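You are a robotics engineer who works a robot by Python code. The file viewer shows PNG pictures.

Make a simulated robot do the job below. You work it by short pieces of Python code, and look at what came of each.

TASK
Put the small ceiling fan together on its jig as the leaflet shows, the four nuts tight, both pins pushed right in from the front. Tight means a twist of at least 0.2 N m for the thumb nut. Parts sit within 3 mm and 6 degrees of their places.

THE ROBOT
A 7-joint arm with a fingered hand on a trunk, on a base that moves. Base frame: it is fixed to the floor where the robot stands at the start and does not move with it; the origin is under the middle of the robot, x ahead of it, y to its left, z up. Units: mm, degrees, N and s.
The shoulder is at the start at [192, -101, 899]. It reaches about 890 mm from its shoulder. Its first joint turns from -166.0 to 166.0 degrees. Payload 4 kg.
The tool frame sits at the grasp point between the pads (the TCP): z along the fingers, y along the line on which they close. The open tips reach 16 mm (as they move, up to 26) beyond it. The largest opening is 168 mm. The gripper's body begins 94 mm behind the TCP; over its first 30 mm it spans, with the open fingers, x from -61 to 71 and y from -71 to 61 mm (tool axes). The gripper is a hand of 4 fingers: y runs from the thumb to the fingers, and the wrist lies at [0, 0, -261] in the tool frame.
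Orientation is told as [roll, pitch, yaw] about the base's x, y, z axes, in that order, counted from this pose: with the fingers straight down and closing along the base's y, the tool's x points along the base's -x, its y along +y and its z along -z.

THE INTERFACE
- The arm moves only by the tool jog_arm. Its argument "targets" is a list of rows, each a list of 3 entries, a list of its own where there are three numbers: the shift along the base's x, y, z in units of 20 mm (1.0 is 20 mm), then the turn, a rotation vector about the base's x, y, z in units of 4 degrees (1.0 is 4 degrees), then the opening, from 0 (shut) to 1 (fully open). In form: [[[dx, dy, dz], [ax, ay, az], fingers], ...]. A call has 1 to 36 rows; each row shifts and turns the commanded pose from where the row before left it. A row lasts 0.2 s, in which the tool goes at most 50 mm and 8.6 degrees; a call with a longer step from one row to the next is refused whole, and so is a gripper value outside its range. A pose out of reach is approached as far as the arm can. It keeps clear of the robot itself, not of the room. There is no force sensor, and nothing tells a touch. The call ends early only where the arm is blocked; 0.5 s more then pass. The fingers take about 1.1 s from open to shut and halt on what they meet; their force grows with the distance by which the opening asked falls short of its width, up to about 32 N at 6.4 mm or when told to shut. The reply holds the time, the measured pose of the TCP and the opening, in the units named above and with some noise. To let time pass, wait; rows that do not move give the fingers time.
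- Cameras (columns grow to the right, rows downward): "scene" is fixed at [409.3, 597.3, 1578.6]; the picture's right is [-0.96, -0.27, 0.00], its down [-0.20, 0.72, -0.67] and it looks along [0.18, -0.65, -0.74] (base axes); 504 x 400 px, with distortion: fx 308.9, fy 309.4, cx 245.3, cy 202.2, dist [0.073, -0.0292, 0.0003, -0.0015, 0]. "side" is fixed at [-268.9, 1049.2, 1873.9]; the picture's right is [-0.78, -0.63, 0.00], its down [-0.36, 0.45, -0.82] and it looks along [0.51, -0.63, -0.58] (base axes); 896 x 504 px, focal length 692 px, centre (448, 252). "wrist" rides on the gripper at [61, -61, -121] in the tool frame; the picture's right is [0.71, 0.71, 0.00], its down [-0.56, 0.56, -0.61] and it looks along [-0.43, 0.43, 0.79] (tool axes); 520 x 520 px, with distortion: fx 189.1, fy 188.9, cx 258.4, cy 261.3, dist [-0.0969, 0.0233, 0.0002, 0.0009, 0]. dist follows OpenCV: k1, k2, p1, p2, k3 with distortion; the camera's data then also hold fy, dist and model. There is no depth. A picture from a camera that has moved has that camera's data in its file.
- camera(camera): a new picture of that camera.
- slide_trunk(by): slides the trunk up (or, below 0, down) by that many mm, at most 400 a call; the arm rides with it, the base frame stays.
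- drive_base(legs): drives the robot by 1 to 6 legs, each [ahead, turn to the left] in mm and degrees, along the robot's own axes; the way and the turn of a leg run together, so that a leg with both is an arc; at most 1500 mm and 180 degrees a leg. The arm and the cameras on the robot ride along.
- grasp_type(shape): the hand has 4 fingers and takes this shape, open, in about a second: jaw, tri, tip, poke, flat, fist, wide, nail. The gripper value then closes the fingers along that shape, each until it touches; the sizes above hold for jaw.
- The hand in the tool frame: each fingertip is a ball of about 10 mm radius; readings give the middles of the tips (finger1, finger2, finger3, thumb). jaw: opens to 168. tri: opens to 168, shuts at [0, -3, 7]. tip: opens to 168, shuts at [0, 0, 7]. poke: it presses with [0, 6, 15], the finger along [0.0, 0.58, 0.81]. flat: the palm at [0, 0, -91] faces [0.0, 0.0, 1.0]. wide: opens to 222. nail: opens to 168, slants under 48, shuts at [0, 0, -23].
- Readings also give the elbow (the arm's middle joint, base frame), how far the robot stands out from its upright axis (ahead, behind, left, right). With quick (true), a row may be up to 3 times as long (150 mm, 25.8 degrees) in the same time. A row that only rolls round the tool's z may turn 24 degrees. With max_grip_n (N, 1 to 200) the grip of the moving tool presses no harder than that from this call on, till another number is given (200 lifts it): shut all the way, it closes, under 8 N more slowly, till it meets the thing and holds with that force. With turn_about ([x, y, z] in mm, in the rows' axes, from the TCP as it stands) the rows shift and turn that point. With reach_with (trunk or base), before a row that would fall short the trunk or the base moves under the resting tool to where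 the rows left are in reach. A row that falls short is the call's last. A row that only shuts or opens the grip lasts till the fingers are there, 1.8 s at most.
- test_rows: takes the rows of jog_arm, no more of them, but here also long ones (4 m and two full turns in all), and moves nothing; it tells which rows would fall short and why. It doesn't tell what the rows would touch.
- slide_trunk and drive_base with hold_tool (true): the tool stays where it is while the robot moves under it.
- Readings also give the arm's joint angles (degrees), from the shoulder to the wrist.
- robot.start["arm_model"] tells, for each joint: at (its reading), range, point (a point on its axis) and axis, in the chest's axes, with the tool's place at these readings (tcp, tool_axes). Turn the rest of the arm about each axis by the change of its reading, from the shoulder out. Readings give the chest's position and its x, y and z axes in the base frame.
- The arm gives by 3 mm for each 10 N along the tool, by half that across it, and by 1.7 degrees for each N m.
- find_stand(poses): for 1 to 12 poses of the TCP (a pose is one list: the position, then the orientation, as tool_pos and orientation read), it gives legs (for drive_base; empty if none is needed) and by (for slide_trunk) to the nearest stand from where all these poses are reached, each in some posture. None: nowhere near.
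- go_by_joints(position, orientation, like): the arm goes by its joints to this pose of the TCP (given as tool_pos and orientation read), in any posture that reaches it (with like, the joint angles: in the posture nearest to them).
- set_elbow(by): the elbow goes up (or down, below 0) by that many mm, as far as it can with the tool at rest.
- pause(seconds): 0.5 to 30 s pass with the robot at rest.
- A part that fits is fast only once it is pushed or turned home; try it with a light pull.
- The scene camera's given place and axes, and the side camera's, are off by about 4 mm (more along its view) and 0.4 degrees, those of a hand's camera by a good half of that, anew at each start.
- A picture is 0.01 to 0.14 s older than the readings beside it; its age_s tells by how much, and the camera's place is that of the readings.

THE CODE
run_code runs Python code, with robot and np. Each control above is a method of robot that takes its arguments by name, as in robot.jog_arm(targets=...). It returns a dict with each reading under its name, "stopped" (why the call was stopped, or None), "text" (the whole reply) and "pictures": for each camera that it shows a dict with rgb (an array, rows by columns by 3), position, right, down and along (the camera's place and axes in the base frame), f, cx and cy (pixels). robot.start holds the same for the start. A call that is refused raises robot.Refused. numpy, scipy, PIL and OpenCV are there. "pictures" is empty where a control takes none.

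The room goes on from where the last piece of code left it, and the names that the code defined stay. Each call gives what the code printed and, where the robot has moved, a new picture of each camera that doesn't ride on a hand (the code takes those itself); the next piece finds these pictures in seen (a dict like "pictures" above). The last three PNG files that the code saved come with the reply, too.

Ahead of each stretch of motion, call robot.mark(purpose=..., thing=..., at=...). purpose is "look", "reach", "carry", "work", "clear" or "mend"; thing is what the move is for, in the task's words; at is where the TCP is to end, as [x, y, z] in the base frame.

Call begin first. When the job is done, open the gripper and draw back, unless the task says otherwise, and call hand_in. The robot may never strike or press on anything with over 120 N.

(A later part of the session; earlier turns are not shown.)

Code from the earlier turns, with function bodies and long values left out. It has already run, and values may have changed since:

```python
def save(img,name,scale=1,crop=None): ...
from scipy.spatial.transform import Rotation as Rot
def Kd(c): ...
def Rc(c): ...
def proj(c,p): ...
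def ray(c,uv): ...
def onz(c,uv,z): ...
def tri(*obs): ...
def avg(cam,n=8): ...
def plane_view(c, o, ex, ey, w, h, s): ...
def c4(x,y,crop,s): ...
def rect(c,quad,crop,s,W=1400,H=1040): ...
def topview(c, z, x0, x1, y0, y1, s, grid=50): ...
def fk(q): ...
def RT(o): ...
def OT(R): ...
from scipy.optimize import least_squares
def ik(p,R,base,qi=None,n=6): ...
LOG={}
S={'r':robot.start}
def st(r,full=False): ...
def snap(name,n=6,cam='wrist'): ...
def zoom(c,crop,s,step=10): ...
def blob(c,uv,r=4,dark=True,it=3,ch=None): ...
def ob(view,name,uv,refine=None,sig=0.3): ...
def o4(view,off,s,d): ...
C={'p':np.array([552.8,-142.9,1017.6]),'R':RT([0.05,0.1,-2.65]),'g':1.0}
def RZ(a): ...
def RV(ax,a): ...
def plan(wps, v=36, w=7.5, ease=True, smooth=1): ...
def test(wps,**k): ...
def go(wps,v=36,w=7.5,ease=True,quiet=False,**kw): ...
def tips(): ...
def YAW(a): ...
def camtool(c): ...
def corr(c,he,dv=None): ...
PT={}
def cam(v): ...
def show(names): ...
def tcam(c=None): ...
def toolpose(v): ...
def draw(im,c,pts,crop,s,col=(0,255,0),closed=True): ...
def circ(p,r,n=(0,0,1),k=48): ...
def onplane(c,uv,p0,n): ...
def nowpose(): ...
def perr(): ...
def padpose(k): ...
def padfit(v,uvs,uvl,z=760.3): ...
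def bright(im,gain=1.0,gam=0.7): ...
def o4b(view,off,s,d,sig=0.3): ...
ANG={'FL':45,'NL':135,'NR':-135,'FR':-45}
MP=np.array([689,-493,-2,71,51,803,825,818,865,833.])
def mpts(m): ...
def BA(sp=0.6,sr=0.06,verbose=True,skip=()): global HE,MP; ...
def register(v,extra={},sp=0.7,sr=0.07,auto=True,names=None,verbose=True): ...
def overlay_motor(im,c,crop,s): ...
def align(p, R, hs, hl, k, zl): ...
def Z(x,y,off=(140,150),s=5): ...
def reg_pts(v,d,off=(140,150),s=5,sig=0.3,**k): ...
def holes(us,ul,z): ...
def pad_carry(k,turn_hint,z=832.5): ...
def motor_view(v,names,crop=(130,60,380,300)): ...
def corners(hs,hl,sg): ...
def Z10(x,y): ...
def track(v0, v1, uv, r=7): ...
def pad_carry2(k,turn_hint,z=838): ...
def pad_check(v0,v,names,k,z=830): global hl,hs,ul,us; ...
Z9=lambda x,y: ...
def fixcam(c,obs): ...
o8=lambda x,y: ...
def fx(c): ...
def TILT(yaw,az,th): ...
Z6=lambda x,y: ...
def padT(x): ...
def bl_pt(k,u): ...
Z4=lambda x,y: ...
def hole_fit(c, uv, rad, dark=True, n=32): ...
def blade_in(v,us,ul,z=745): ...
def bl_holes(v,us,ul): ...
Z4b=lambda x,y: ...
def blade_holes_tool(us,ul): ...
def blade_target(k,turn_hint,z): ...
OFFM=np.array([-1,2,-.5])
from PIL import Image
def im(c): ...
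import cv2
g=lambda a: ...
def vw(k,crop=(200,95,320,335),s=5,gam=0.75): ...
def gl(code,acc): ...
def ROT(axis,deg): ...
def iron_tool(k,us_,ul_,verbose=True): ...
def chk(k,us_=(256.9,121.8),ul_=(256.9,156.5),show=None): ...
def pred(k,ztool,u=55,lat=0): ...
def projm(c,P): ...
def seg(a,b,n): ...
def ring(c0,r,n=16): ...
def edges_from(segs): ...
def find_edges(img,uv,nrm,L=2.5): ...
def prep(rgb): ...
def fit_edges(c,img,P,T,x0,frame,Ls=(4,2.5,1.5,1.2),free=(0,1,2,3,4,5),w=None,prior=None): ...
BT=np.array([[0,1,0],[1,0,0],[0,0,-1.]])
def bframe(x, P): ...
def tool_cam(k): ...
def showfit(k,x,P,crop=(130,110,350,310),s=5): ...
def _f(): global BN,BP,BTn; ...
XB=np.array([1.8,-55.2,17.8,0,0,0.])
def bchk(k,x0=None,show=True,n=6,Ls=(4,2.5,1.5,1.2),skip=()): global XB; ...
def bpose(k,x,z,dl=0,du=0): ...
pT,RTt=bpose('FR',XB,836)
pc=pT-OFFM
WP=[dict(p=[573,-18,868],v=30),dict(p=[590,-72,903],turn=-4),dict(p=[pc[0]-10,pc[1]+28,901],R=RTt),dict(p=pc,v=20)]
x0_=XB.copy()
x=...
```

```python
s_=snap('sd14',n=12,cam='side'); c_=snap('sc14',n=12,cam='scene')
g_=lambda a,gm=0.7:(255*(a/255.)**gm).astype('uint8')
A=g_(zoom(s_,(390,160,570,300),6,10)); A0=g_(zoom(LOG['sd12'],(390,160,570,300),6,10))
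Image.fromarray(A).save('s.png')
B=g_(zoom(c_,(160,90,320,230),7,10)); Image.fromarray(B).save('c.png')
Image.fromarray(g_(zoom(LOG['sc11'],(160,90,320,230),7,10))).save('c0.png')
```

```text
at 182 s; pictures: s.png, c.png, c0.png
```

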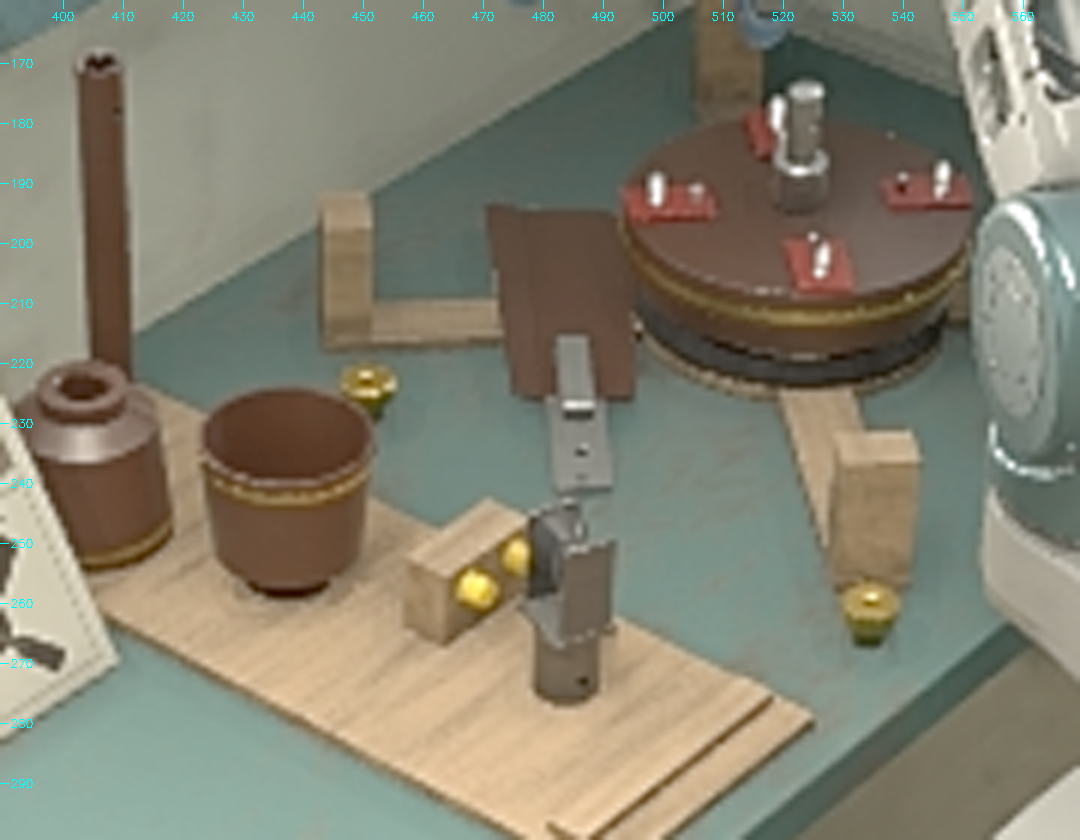

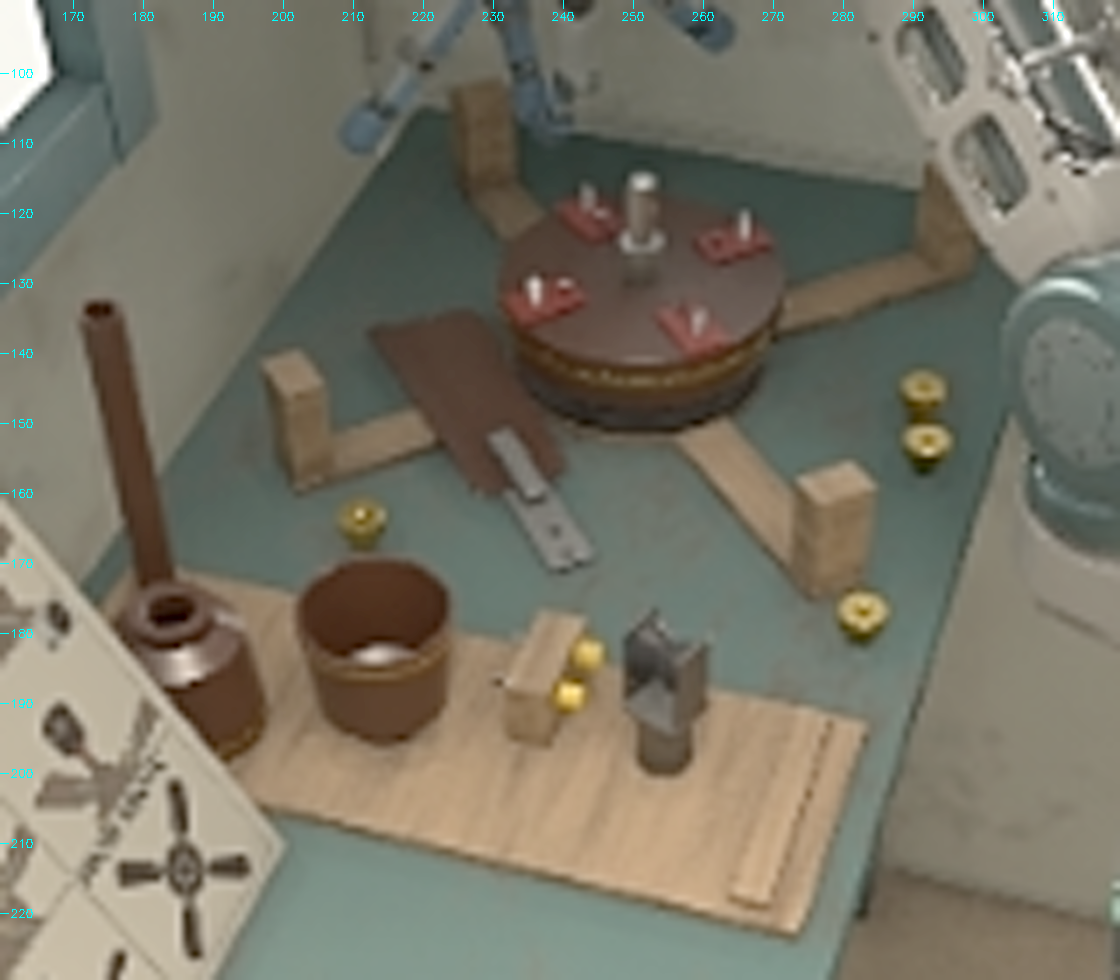

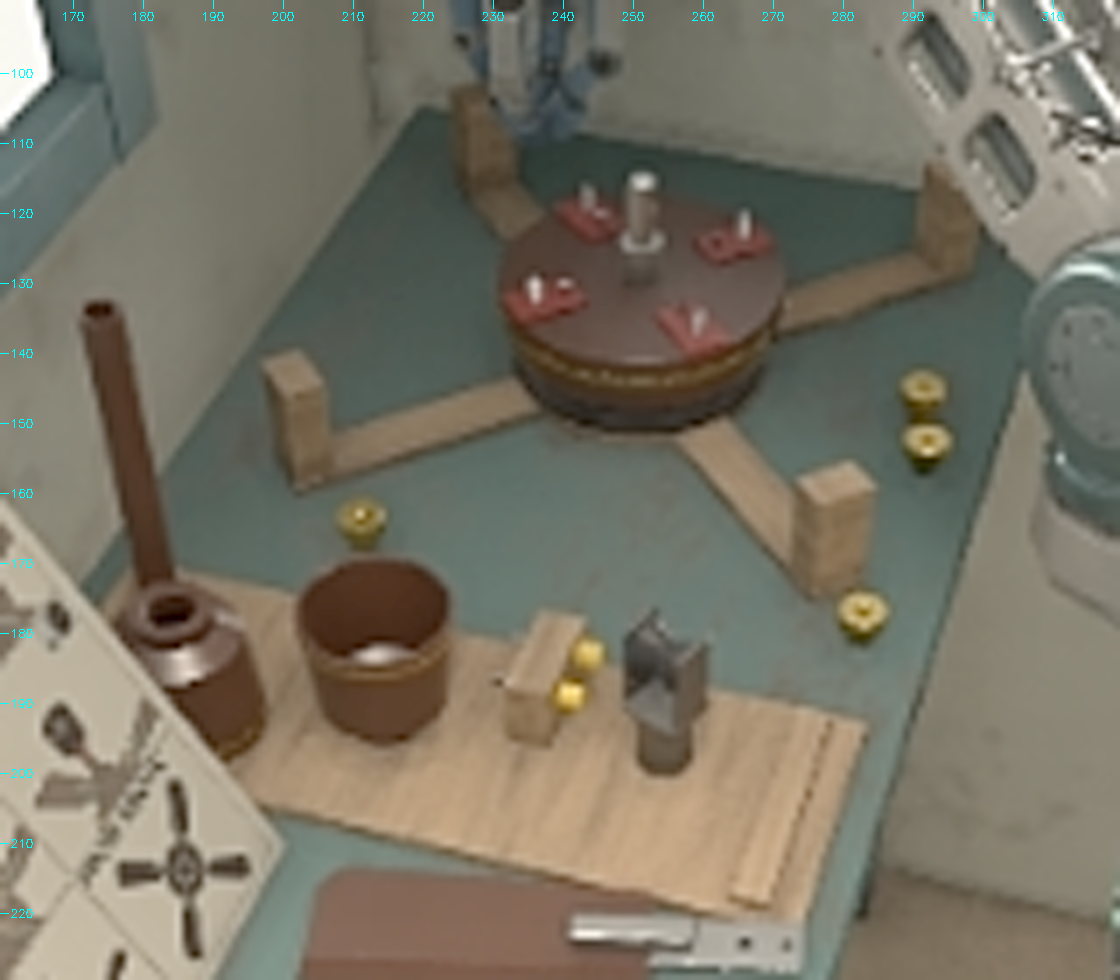

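```python
def _f():
    sd,sc=fx(LOG['sd14']),fx(LOG['sc14'])
    Zs=lambda x,y:(390+x/6-.5,160+y/6-.5); Zc=lambda x,y:(160+x/7-.5,90+y/7-.5)
    for n,(a,b) in dict(rootL=((553,490),(553,572)),rootR=((612,487),(594,556)),tipL=((488,205),(368,330)),bRootL=((513,396),(477,494)),bRootR=((634,397),(567,468)),ribF=((572,338),(499,432)),ribN=((578,400),(535,490)),large=((581,452),(556,532))).items():
        print(n,tri((sd,Zs(*a)),(sc,Zc(*b))))
    c=cam('j6')
    for z in (748,752,756,760): print(z,[onz(c,uv,z) for uv in [(327.5,83),(300,109),(349,52),(335,10),(287,0)]])
    # jig arm height
    print('arm',tri((sd,Zs(372,300)),(sc,Zc(330,437))),tri((sd,Zs(325,350)),(sc,Zc(297,492))))
    for k in ['f5','f6','f7','f8','f9','g1']:
        r=LOG[k]['read']; print(k,r['tool_pos'],r['grip_width'],r['shape'],r['fingertips'])
_f()
```

```text
rootL (array([ 685.9, -284.2,  748.2]), [0.3, 0.3])
rootR (array([ 668.3, -307.7,  744.8]), [0.1, 0.1])
tipL (array([ 857.5, -456.1,  761.4]), [1.1, 1.1])
bRootL (array([ 746.9, -333.1,  751.9]), [0.4, 0.4])
bRootR (array([ 704.6, -376.3,  746.6]), [0.4, 0.4])
ribF (array([ 748.8, -383.5,  759.3]), [0.2, 0.2])
ribN (array([ 712.5, -338.7,  759.6]), [0.8, 0.8])
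large (array([ 693.7, -316.9,  749.3]), [0.0, 0.0])
748 [array([ 846.8, -473.2,  748. ]), array([ 823.4, -493.3,  748. ]), array([ 861.4, -452.9,  748. ]), array([ 843.6, -431.6,  748. ]), array([ 805.7, -426.6,  748. ])]
752 [array([ 845.6, -473.6,  752. ]), array([ 822.6, -493.4,  752. ]), array([ 859.9, -453.7,  752. ]), array([ 842.4, -432.8,  752. ]), array([ 805.3, -427.9,  752. ])]
756 [array([ 844.4, -474.1,  756. ]), array([ 821.8, -493.5,  756. ]), array([ 858.5, -454.5,  756. ]), array([ 841.3, -433.9,  756. ]), array([ 804.8, -429.2,  756. ])]
760 [array([ 843.2, -474.5,  760. ]), array([ 821.1, -493.6,  760. ]), array([ 857. , -455.3,  760. ]), array([ 840.2, -435.1,  760. ]), array([ 804.3, -430.4,  760. ])]
arm (array([ 837.9, -336.2,  770.9]), [0.9, 0.9]) (array([ 853.8, -316.9,  743. ]), [0.5, 0.5])
f5 [870.1, -473.7, 862.8] 40.5 nail [[124.6, 0.4, -13.9], [0.1, 29.8, -23.1], [-123.9, 0.3, -11.9], [0.7, -30.1, -23.7]]
f6 [872.4, -473.6, 748.9] 40.4 nail [[124.6, 0.4, -13.9], [0.1, 29.8, -23.1], [-123.9, 0.3, -11.9], [0.7, -30.1, -23.7]]
f7 [872.4, -476.3, 730.5] 40.4 nail [[126.1, -0.4, -15.0], [0.1, 29.8, -23.1], [-127.1, 0.1, -14.7], [0.7, -30.1, -23.7]]
f8 [872.7, -475.2, 731.1] 0.0 nail [[126.8, 0.1, -16.7], [0.3, 9.8, -24.0], [-128.3, -0.4, -16.8], [-0.2, -7.4, -23.2]]
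f9 [874.2, -476.0, 731.6] 40.5 nail [[126.7, 0.0, -14.2], [0.1, 29.7, -22.5], [-127.2, 0.1, -15.4], [-0.2, -29.5, -22.9]]
g1 [865.4, -473.7, 861.5] 42.0 nail [[123.8, 0.2, -13.3], [0.1, 29.7, -22.5], [-124.4, -0.2, -12.3], [-0.1, -30.5, -23.6]]
at 182 s; pictures: none, as the robot has not moved
```

```python
robot.mark(purpose='mend',thing='blade',at=[693,-316,765])
go([dict(p=[762,-532,888],R=YAW(-127),g=30),dict(p=[694,-319,888],R=YAW(-93.5),g=150)],v=42,max_grip_n=15)
r=robot.grasp_type(shape='jaw'); S['r']=r; C['g']=1.0
snap('k1',n=10); Image.fromarray(vw('k1',(60,60,460,400),3)).save('h.png'); print(toolpose('k1')[0])
```

```text
t 184.4 pos [693.6, -313.0, 890.0] ori [-0.2, 0.1, -93.2] err [-0.4  6.   2. ] [0.1 0.2 0.3] w 147.6 q [1.0, 15.8, 1.4, 112.9, -0.1, 65.8, -16.1] cz 974.2
[ 693.8 -313.3  889.4]
at 185 s; pictures: scene, side, h.png
```

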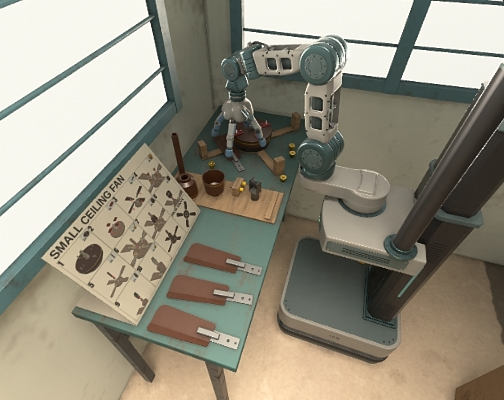

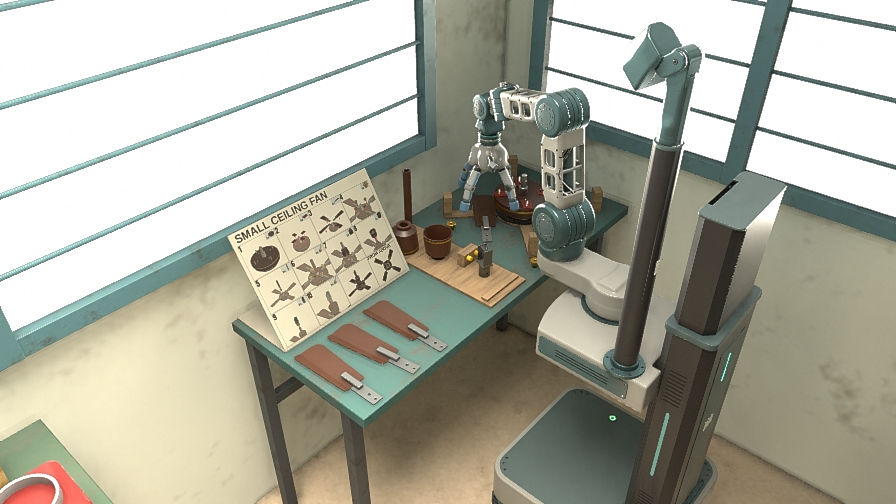

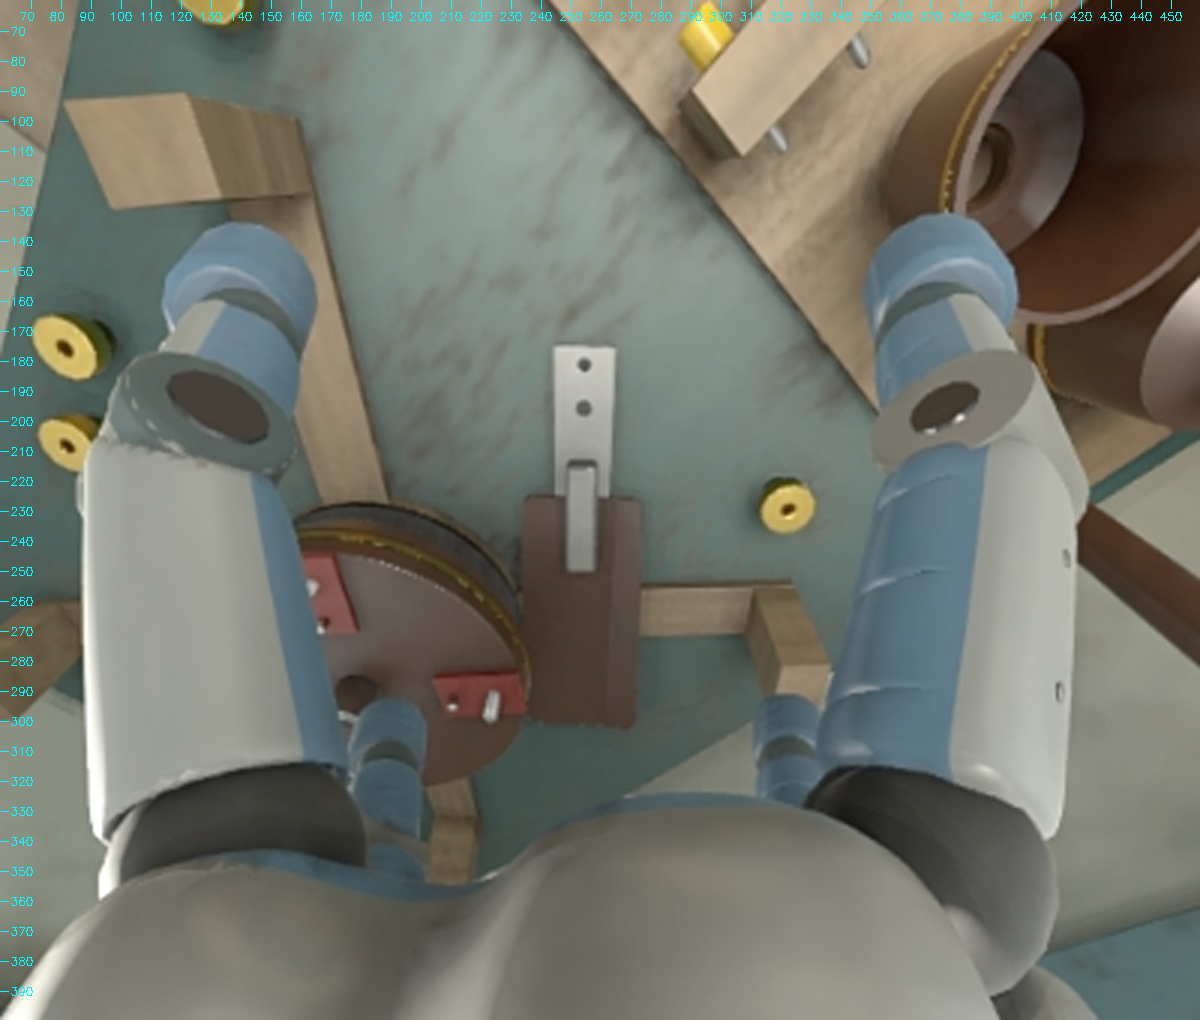

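```python
s2=np.sqrt(.5)
BT2=np.array([[-s2,s2,0],[s2,s2,0],[0,0,-1.]])
def bframe2(x,P): return (BT2@Rot.from_rotvec(np.radians(x[3:6])).as_matrix()@np.atleast_2d(P).T).T+x[:3]
def mk_model2():
    S_={'root':((-27.6,-12,0),(-27.6,12,0),8),'ironL':((-26,13.8,0),(42,13.8,0),20),'ironR':((-26,-13.8,0),(42,-13.8,0),20),
     'bR':((52,-30.6,0),(190,-39.5,0),20),'fold':((50,17.4,0),(190,17.3,0),16),'flap':((52,31.8,4.5),(190,38.1,4.5),20),'tip':((212,-25,0),(212,12,0),8),'ribF':((84.2,-5,9.7),(84.2,5,9.7),4),
     'bRoot':((45,-26,0),(45,-17,0),3),'bRootL':((45,9.5,0),(45,17,0),3)}
    P,T,N=edges_from(S_)
    for nm,c0,r in (('small',(-20,0,0),3.0),('large',(0,0,0),3.5)):
        a,b=ring(c0,r,12); P=np.vstack([P,a]);T=np.vstack([T,b]);N=np.r_[N,[nm]*12]
    return P,T,N
BP2,BT2n,BN2=mk_model2()
def overlay(k,W,crop,s,gam=0.75):
    a=vw(k,crop,s,gam).copy()
    for q in projm(tcam(),W): cv2.circle(a,(int(round((q[0]+.5-crop[0])*s)),int(round((q[1]+.5-crop[1])*s))),1,(255,255,0),-1)
    return a
def occl(k,W,rad=12.5):
    """True where a tool-frame point is hidden behind a finger (rough capsules)"""
    c=tcam(); o=np.asarray(c['position']); hid=np.zeros(len(W),bool)
    for t in LOG[k]['read']['fingertips']:
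        t=np.array(t); r=np.hypot(t[0],t[1]); d=np.r_[t[:2]/r,0]
        kn=d*np.interp(r,[10,40,94,124],[58,74,88,92])+[0,0,np.interp(r,[10,40,94,124],[-38,-43,-52,-62])]
        for a,b,rr in ((t,kn,rad),(kn,d*44+[0,0,-92],rad+2)):
            for s_ in np.linspace(0,1,12):
                q=a+(b-a)*s_-o; V=W-o; n=np.linalg.norm(V,axis=1); al=(V@q)/n
                hid|=(np.sqrt(np.maximum(q@q-al**2,0))<rr)&(al<n)
    uv=projm(c,W); hid|=uv[:,1]>322+((uv[:,0]-293)/45)**2*8
    return hid
def bfit2(k,x0,show=(200,95,320,335),s=5,Ls=(4,2.5,1.5,1.2),skip=(),free=(0,1,2,3,4,5)):
    if k not in LOG: snap(k,n=8)
    c=tool_cam(k); m=~occl(k,bframe2(np.array(x0,float),BP2))&~np.isin(BN2,skip)
    x,r,sg,nr=fit_edges(c,prep(c['rgb']),BP2[m],BT2n[m],x0,bframe2,Ls=Ls,free=free)
    rd=LOG[k]['read']; print(k,'blade in tool',[round(float(a),2) for a in x],'rms %.2f'%np.std(r),'w',rd['grip_width'],rd['fingertips'])
    if show: Image.fromarray(overlay(k,bframe2(x,BP2[m]),show,s)).save('h.png')
    bfit2.res={n:round(float(np.mean(r[BN2[m]==n])),2) for n in sorted(set(BN2[m]))}
    return x
def bworld(k,x,BTm=None):
    p_,R_=toolpose(k); Rw=R_@(BT2 if BTm is None else BTm)@Rot.from_rotvec(np.radians(x[3:6])).as_matrix()
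    return p_+R_@x[:3],Rw
def bdesc(h,Rw): return 'hole %s angle %.1f pitch(tip up) %.1f roll(left up) %.1f'%(h,np.degrees(np.arctan2(Rw[1,0],Rw[0,0])),np.degrees(np.arcsin(Rw[2,0])),np.degrees(np.arcsin(Rw[2,1])))
x=bfit2('h1',[44,-44,42,0,0,0],show=None); print(bdesc(*bworld('h1',x)),bfit2.res)
x=bfit2('h2',[44.3,-44.6,21,0,0,0],show=None); print(bdesc(*bworld('h2',x)),bfit2.res)
print(holes(np.array([254.3,180.6]),np.array([254.2,195.3]),143))
xk=bfit2('k1',[-3.5,1,143,0,-3,-1],show=(200,160,320,320),s=7); print(bdesc(*bworld('k1',xk)),bfit2.res)
```

```text
h1 blade in tool [43.81, -46.13, 44.55, 2.66, -0.7, 0.2] rms 0.27 w 46.1 [[32.1, -0.4, 7.0], [-0.3, 31.6, 6.9], [-31.6, 0.3, 7.0], [0.0, -32.3, 6.6]]
hole [518.1  -2.7 742.8] angle 5.2 pitch(tip up) 0.7 roll(left up) 2.7 {np.str_('bR'): -0.39, np.str_('bRoot'): -0.31, np.str_('bRootL'): -0.43, np.str_('flap'): 0.26, np.str_('fold'): -0.08, np.str_('ironL'): 0.06, np.str_('ironR'): -0.03, np.str_('large'): 0.42, np.str_('ribF'): 0.09, np.str_('root'): -0.08, np.str_('small'): 0.21, np.str_('tip'): 0.09}
h2 blade in tool [44.24, -44.64, 22.38, 1.76, -0.53, -0.36] rms 0.29 w 46.1 [[32.1, -0.4, 7.0], [-0.3, 31.6, 6.9], [-31.6, 0.3, 7.0], [0.0, -32.3, 6.6]]
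hole [518.2  -2.4 742.7] angle 5.1 pitch(tip up) 0.6 roll(left up) 1.7 {np.str_('bR'): -0.25, np.str_('bRootL'): -0.05, np.str_('flap'): 0.21, np.str_('fold'): -0.1, np.str_('ironL'): 0.06, np.str_('ironR'): -0.08, np.str_('large'): 0.5, np.str_('ribF'): 0.04, np.str_('root'): -0.01, np.str_('small'): 0.27, np.str_('tip'): 0.09}
(array([  8.7, -13. , 143. ]), array([ -5.9,   1. , 143. ]))
k1 blade in tool [-6.91, 1.83, 145.55, 1.81, -3.46, -1.49] rms 0.36 w 167.3 [[95.2, -0.7, 6.3], [0.1, 93.9, 7.9], [-95.6, 0.2, 5.4], [0.4, -93.7, 6.7]]
hole [ 695.2 -320.   743.8] angle -50.0 pitch(tip up) 3.3 roll(left up) 2.0 {np.str_('bR'): -0.14, np.str_('bRoot'): -0.13, np.str_('bRootL'): -0.3, np.str_('flap'): 0.16, np.str_('fold'): -0.07, np.str_('ironL'): 0.01, np.str_('ironR'): 0.02, np.str_('large'): 0.09, np.str_('ribF'): 0.03, np.str_('root'): -0.07, np.str_('small'): -0.09, np.str_('tip'): 0.09}
at 185 s; pictures: h.png
```

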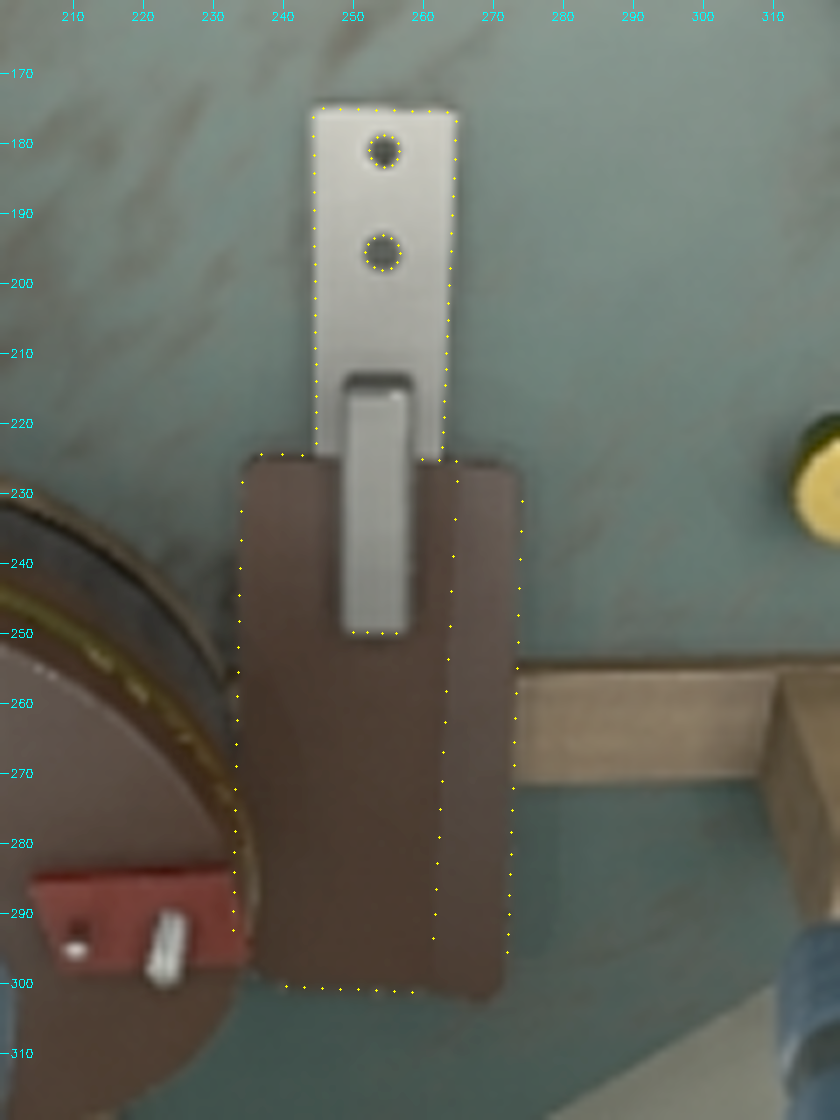

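```python
def _cal():
    global BP2
    for it in range(2):
        acc={}
        for k,h in (('h1',(518.1,-2.6,744.3)),('h2',(518.2,-2.4,744.3))):
            c=tool_cam(k); img=prep(c['rgb']); p_,R_=toolpose(k)
            Rb=R_.T@RZ(5.15); x=np.r_[R_.T@(np.array(h)-p_),np.degrees(Rot.from_matrix(BT2.T@Rb).as_rotvec())]
            m0=~occl(k,bframe2(x,BP2)); mi=m0&np.isin(BN2,['small','large','root','ironL','ironR'])
            x=fit_edges(c,img,BP2[mi],BT2n[mi],x,bframe2,free=(0,1,2,5))[0]
            if it==1: print(k,x,bdesc(*bworld(k,x)))
            uv=projm(c,bframe2(x,BP2)); t=projm(c,bframe2(x,BP2+0.5*BT2n))-uv; t/=np.linalg.norm(t,axis=1)[:,None]; nr=np.c_[-t[:,1],t[:,0]]
            d,sg=find_edges(img,uv,nr,2.5 if it==0 else 1.2); side=np.cross(BT2n,[0,0,1.]); gain=((projm(c,bframe2(x,BP2+side))-uv)*nr).sum(1)
            for i in np.where(m0&(sg>10))[0]: acc.setdefault(BN2[i],[]).append((i,d[i]/gain[i]))
        for n,L in acc.items():
            L=np.array(L); m=np.where(BN2==n)[0]
            if n in('bR','fold','flap'): fit=np.polyval(least_squares(lambda q:np.polyval(q,L[:,0]-m[0])-L[:,1],[0,0],loss='soft_l1',f_scale=.1).x,m-m[0])
            else: fit=np.full(len(m),np.median(L[:,1]))
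            BP2[m]+=side[m]*fit[:,None]
            if it==1: print(n,BP2[m[0]],BP2[m[-1]])
_cal()
xk=bfit2('k1',xk,show=None); hk,Rk=bworld('k1',xk); print(bdesc(hk,Rk))
ek=np.array([np.cos(np.radians(-50)),np.sin(np.radians(-50)),0]); lk=np.array([-ek[1],ek[0],0])
RK=ROT(lk,-1.5)@YAW(-95)
robot.mark(purpose='mend',thing='blade',at=[695,-320,760])
tg=np.r_[hk[:2],779]; d_=tg-toolpose('k1')[0]; print(d_)
go([dict(d=[d_[0],d_[1]+1.5,-30],R=RK,g=42,n=6),dict(d=[0,0,d_[2]+30+1],n=4)],v=30,max_grip_n=15)
xk=bfit2('k2',[-0.5,0,33,0,-1.3,0],show=(180,150,330,330),s=6,Ls=(6,4,2.5,1.5,1.2)); print(bdesc(*bworld('k2',xk)))
```

```text
h1 [ 43.8 -46.   44.4   0.   -0.    0.2] hole [518.2  -2.6 742.9] angle 5.2 pitch(tip up) -0.0 roll(left up) 0.0
h2 [ 44.2 -44.6  22.5   0.    0.   -0.4] hole [518.3  -2.4 742.6] angle 5.1 pitch(tip up) 0.0 roll(left up) 0.0
root [-27.6 -12.    0. ] [-27.6  12.    0. ]
ironL [-26.   13.8   0. ] [42.  13.8  0. ]
ironR [-26.  -13.7   0. ] [ 42.  -13.7   0. ]
bR [ 52.  -30.7   0. ] [190.1 -38.7   0. ]
fold [50.  17.7  0. ] [190.   17.4   0. ]
flap [52.  31.6  4.5] [190.   38.1   4.5]
tip [215.5 -25.    0. ] [215.5  12.    0. ]
ribF [84.9 -5.   9.7] [84.9  5.   9.7]
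bRoot [ 44.6 -26.    0. ] [ 44.6 -17.    0. ]
bRootL [44.8  9.5  0. ] [44.8 17.   0. ]
small [-16.8   0.    0. ] [-17.2  -1.6   0. ]
large [3.9 0.  0. ] [ 3.4 -1.9  0. ]
k1 blade in tool [-6.77, 1.74, 144.98, -0.41, -2.41, -1.58] rms 0.30 w 167.3 [[95.2, -0.7, 6.3], [0.1, 93.9, 7.9], [-95.6, 0.2, 5.4], [0.4, -93.7, 6.7]]
hole [ 695.1 -319.8  744.4] angle -50.0 pitch(tip up) 2.3 roll(left up) -0.3
[   1.4   -6.5 -110.4]
t 187.9 pos [696.6, -320.7, 777.4] ori [0.8, -1.1, -95.0] err [ 1.2  3.3 -1.2] [-0.   0.3  0. ] w 41.5 q [1.0, 16.1, 13.2, 123.5, 1.2, 42.3, -15.6] cz 974.2
k2 blade in tool [2.28, -1.4, 32.22, -0.34, -1.74, -0.3] rms 0.42 w 41.5 [[29.8, 0.3, 6.8], [0.3, 29.8, 6.3], [-30.0, -0.5, 7.2], [-0.2, -30.0, 6.8]]
hole [ 695.6 -321.2  745.1] angle -50.2 pitch(tip up) 3.3 roll(left up) -0.6
at 188 s; pictures: scene, side, h.png
```

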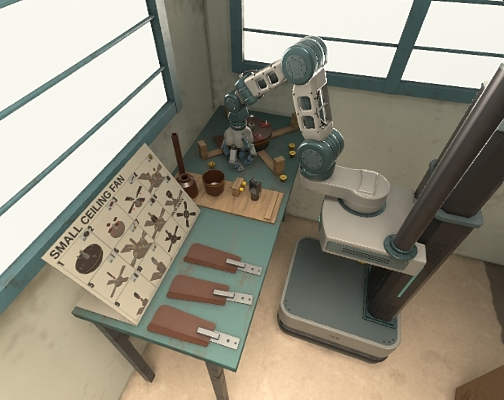

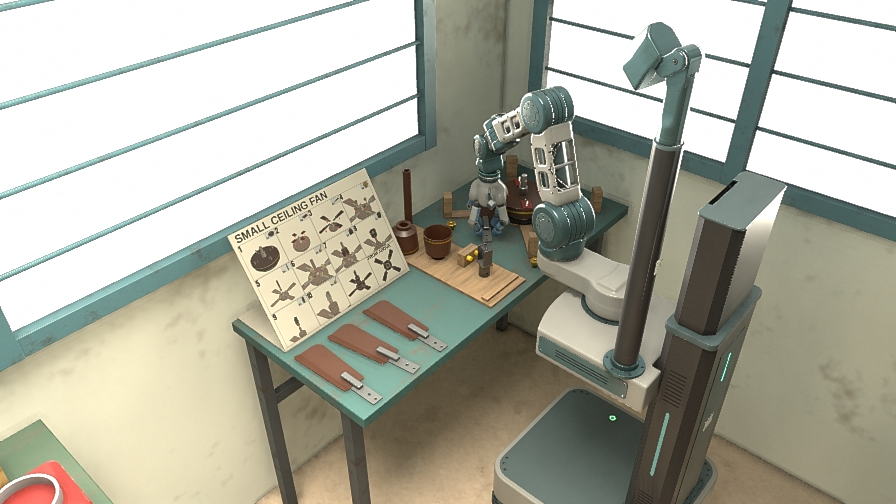

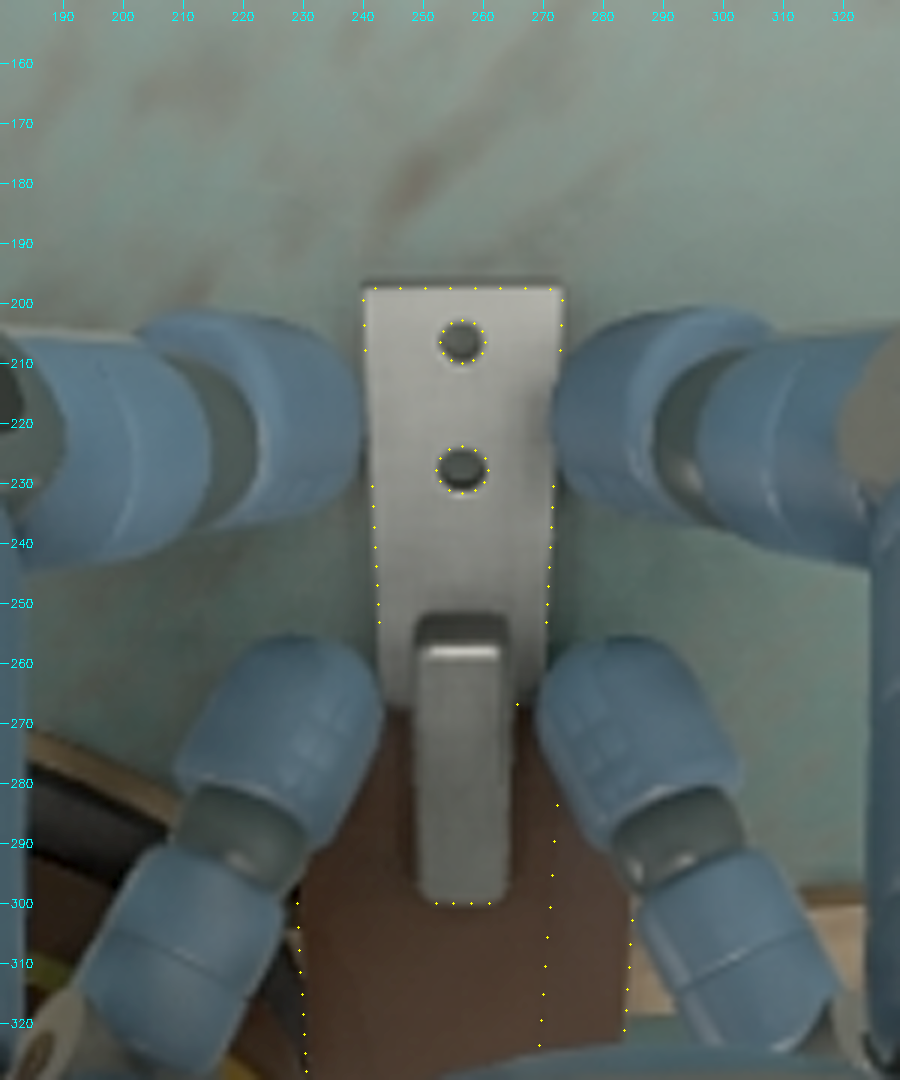

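```python
go([dict(d=C['R'][:,2]*18.0-ek*1.5+lk*0.5,n=5)])
xk=bfit2('k3',[1,-0.5,15.5,0,-1.5,0],show=(180,150,330,330),s=6,Ls=(6,4,2.5,1.5,1.2)); print(bdesc(*bworld('k3',xk)))
```

```text
t 189.5 pos [694.9, -320.4, 759.4] ori [0.9, -1.1, -95.0] err [-0.2  2.5 -1.2] [-0.   0.2  0. ] w 41.2 q [0.9, 16.1, 15.5, 124.6, 1.1, 38.7, -15.5] cz 974.2
k3 blade in tool [1.51, -0.01, 14.73, -0.26, -1.62, -0.43] rms 0.40 w 41.2 [[29.8, 0.3, 6.8], [0.3, 29.8, 6.3], [-30.0, -0.5, 7.2], [-0.2, -30.0, 6.8]]
hole [ 695.  -320.9  746.1] angle -50.3 pitch(tip up) 3.1 roll(left up) -0.4
at 190 s; pictures: scene, side, h.png
```

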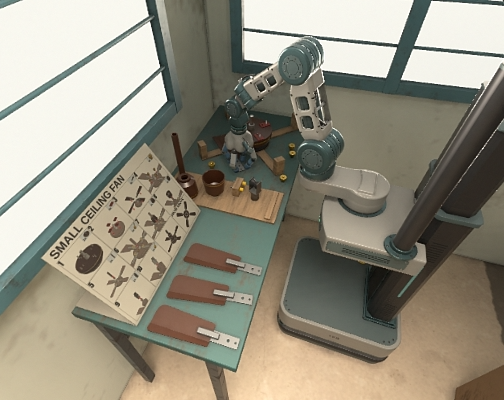

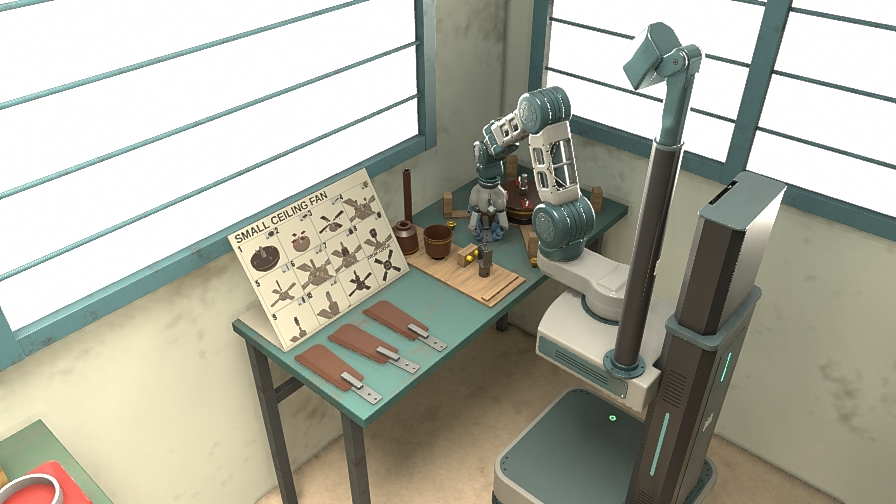

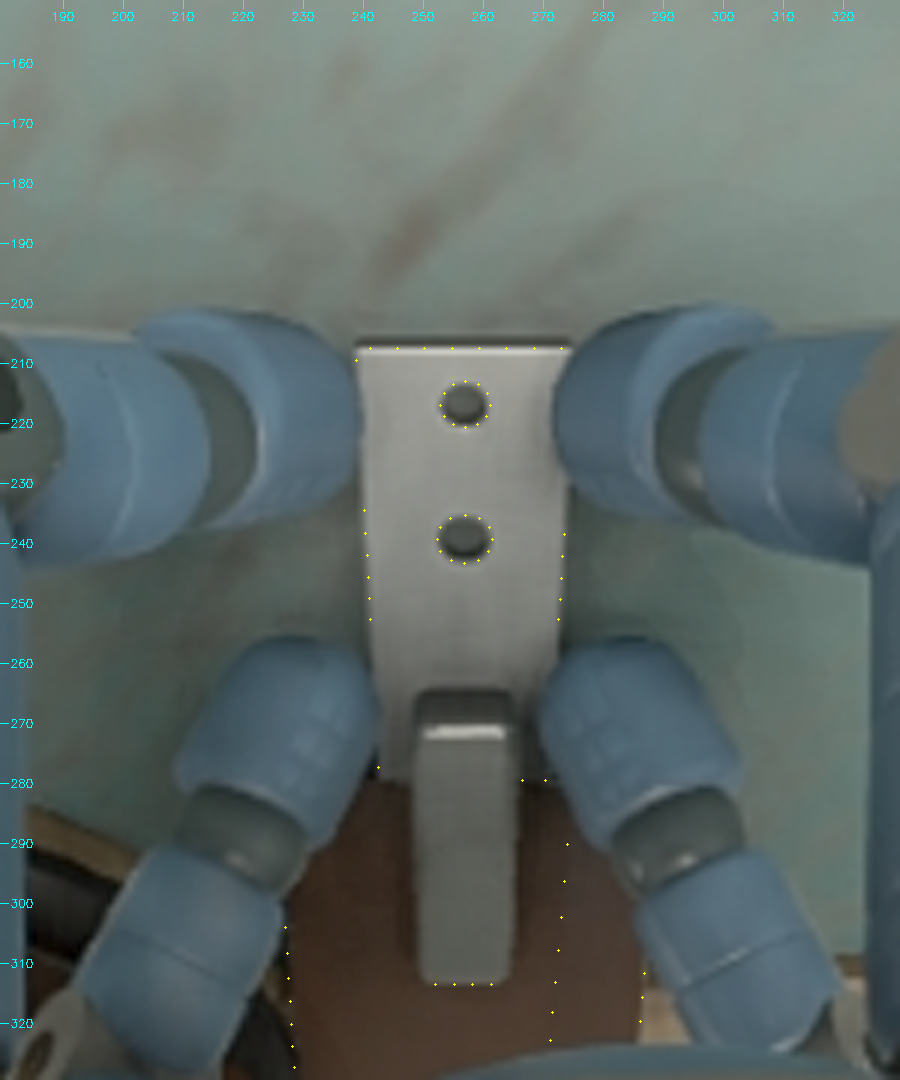

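```python
go([dict(g=0,n=1),dict(g=0,n=10)],ease=False,max_grip_n=15)
xk=bfit2('k4',xk,show=(180,150,330,330),s=6); print(bdesc(*bworld('k4',xk)))
```

```text
t 192.3 pos [694.4, -321.2, 760.4] ori [1.0, -1.1, -95.1] err [-0.7  1.7 -0.2] [-0.   0.1 -0.1] w 27.2 q [0.9, 16.2, 15.4, 124.7, 1.0, 38.7, -15.5] cz 974.2
k4 blade in tool [0.34, 0.46, 17.49, -0.25, -2.22, -0.12] rms 0.26 w 27.2 [[25.3, 0.2, 7.0], [0.2, 25.0, 7.3], [-24.2, -0.3, 7.2], [0.1, -24.2, 6.5]]
hole [ 697.1 -321.5  743.9] angle -50.1 pitch(tip up) 3.7 roll(left up) -0.4
at 192 s; pictures: scene, side, h.png
```

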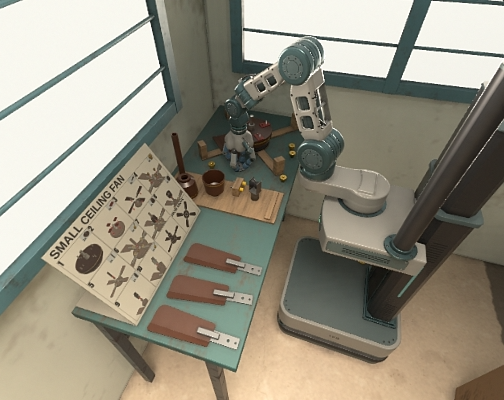

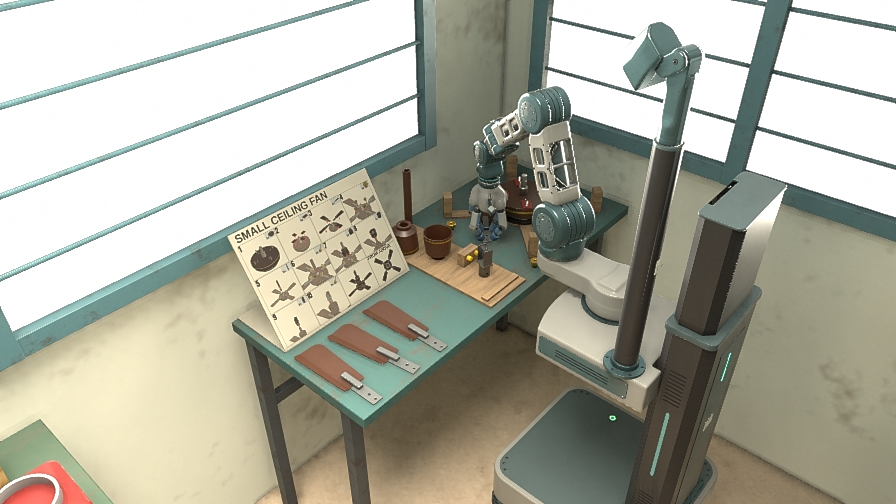

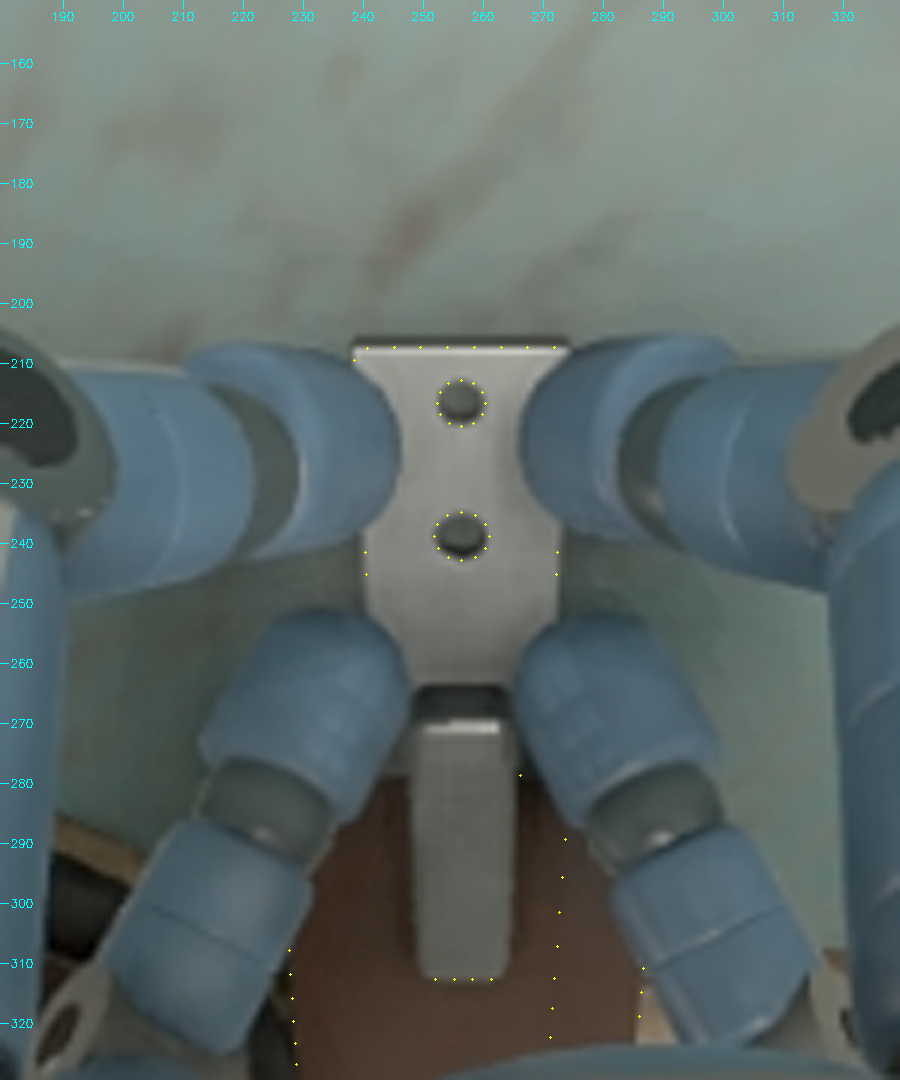

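```python
go([dict(d=np.array([0,0,14])+lk*8,n=5)])
xk=bfit2('k5',[1.3,-0.2,15.7,0,-1,0],show=(150,150,360,340),s=5,Ls=(6,4,2.5,1.5,1.2)); print(bdesc(*bworld('k5',xk)))
s_=snap('sd15',n=8,cam='side'); Image.fromarray(g_(zoom(s_,(430,170,540,260),8,10))).save('s.png')
```

```text
t 194.0 pos [700.8, -314.3, 774.7] ori [0.7, -1.0, -95.0] err [-0.4  3.4  0.1] [0.1 0.4 0. ] w 27.1 q [0.4, 15.7, 14.2, 122.8, 1.1, 42.0, -14.5] cz 974.2
k5 blade in tool [0.32, 0.45, 17.51, 0.04, -2.1, -0.19] rms 0.37 w 27.1 [[25.3, 0.2, 7.0], [0.2, 25.0, 7.3], [-24.2, -0.3, 7.2], [0.1, -24.2, 6.5]]
hole [ 702.  -315.8  757.2] angle -50.1 pitch(tip up) 3.4 roll(left up) -0.1
at 194 s; pictures: scene, side, h.png, s.png
```

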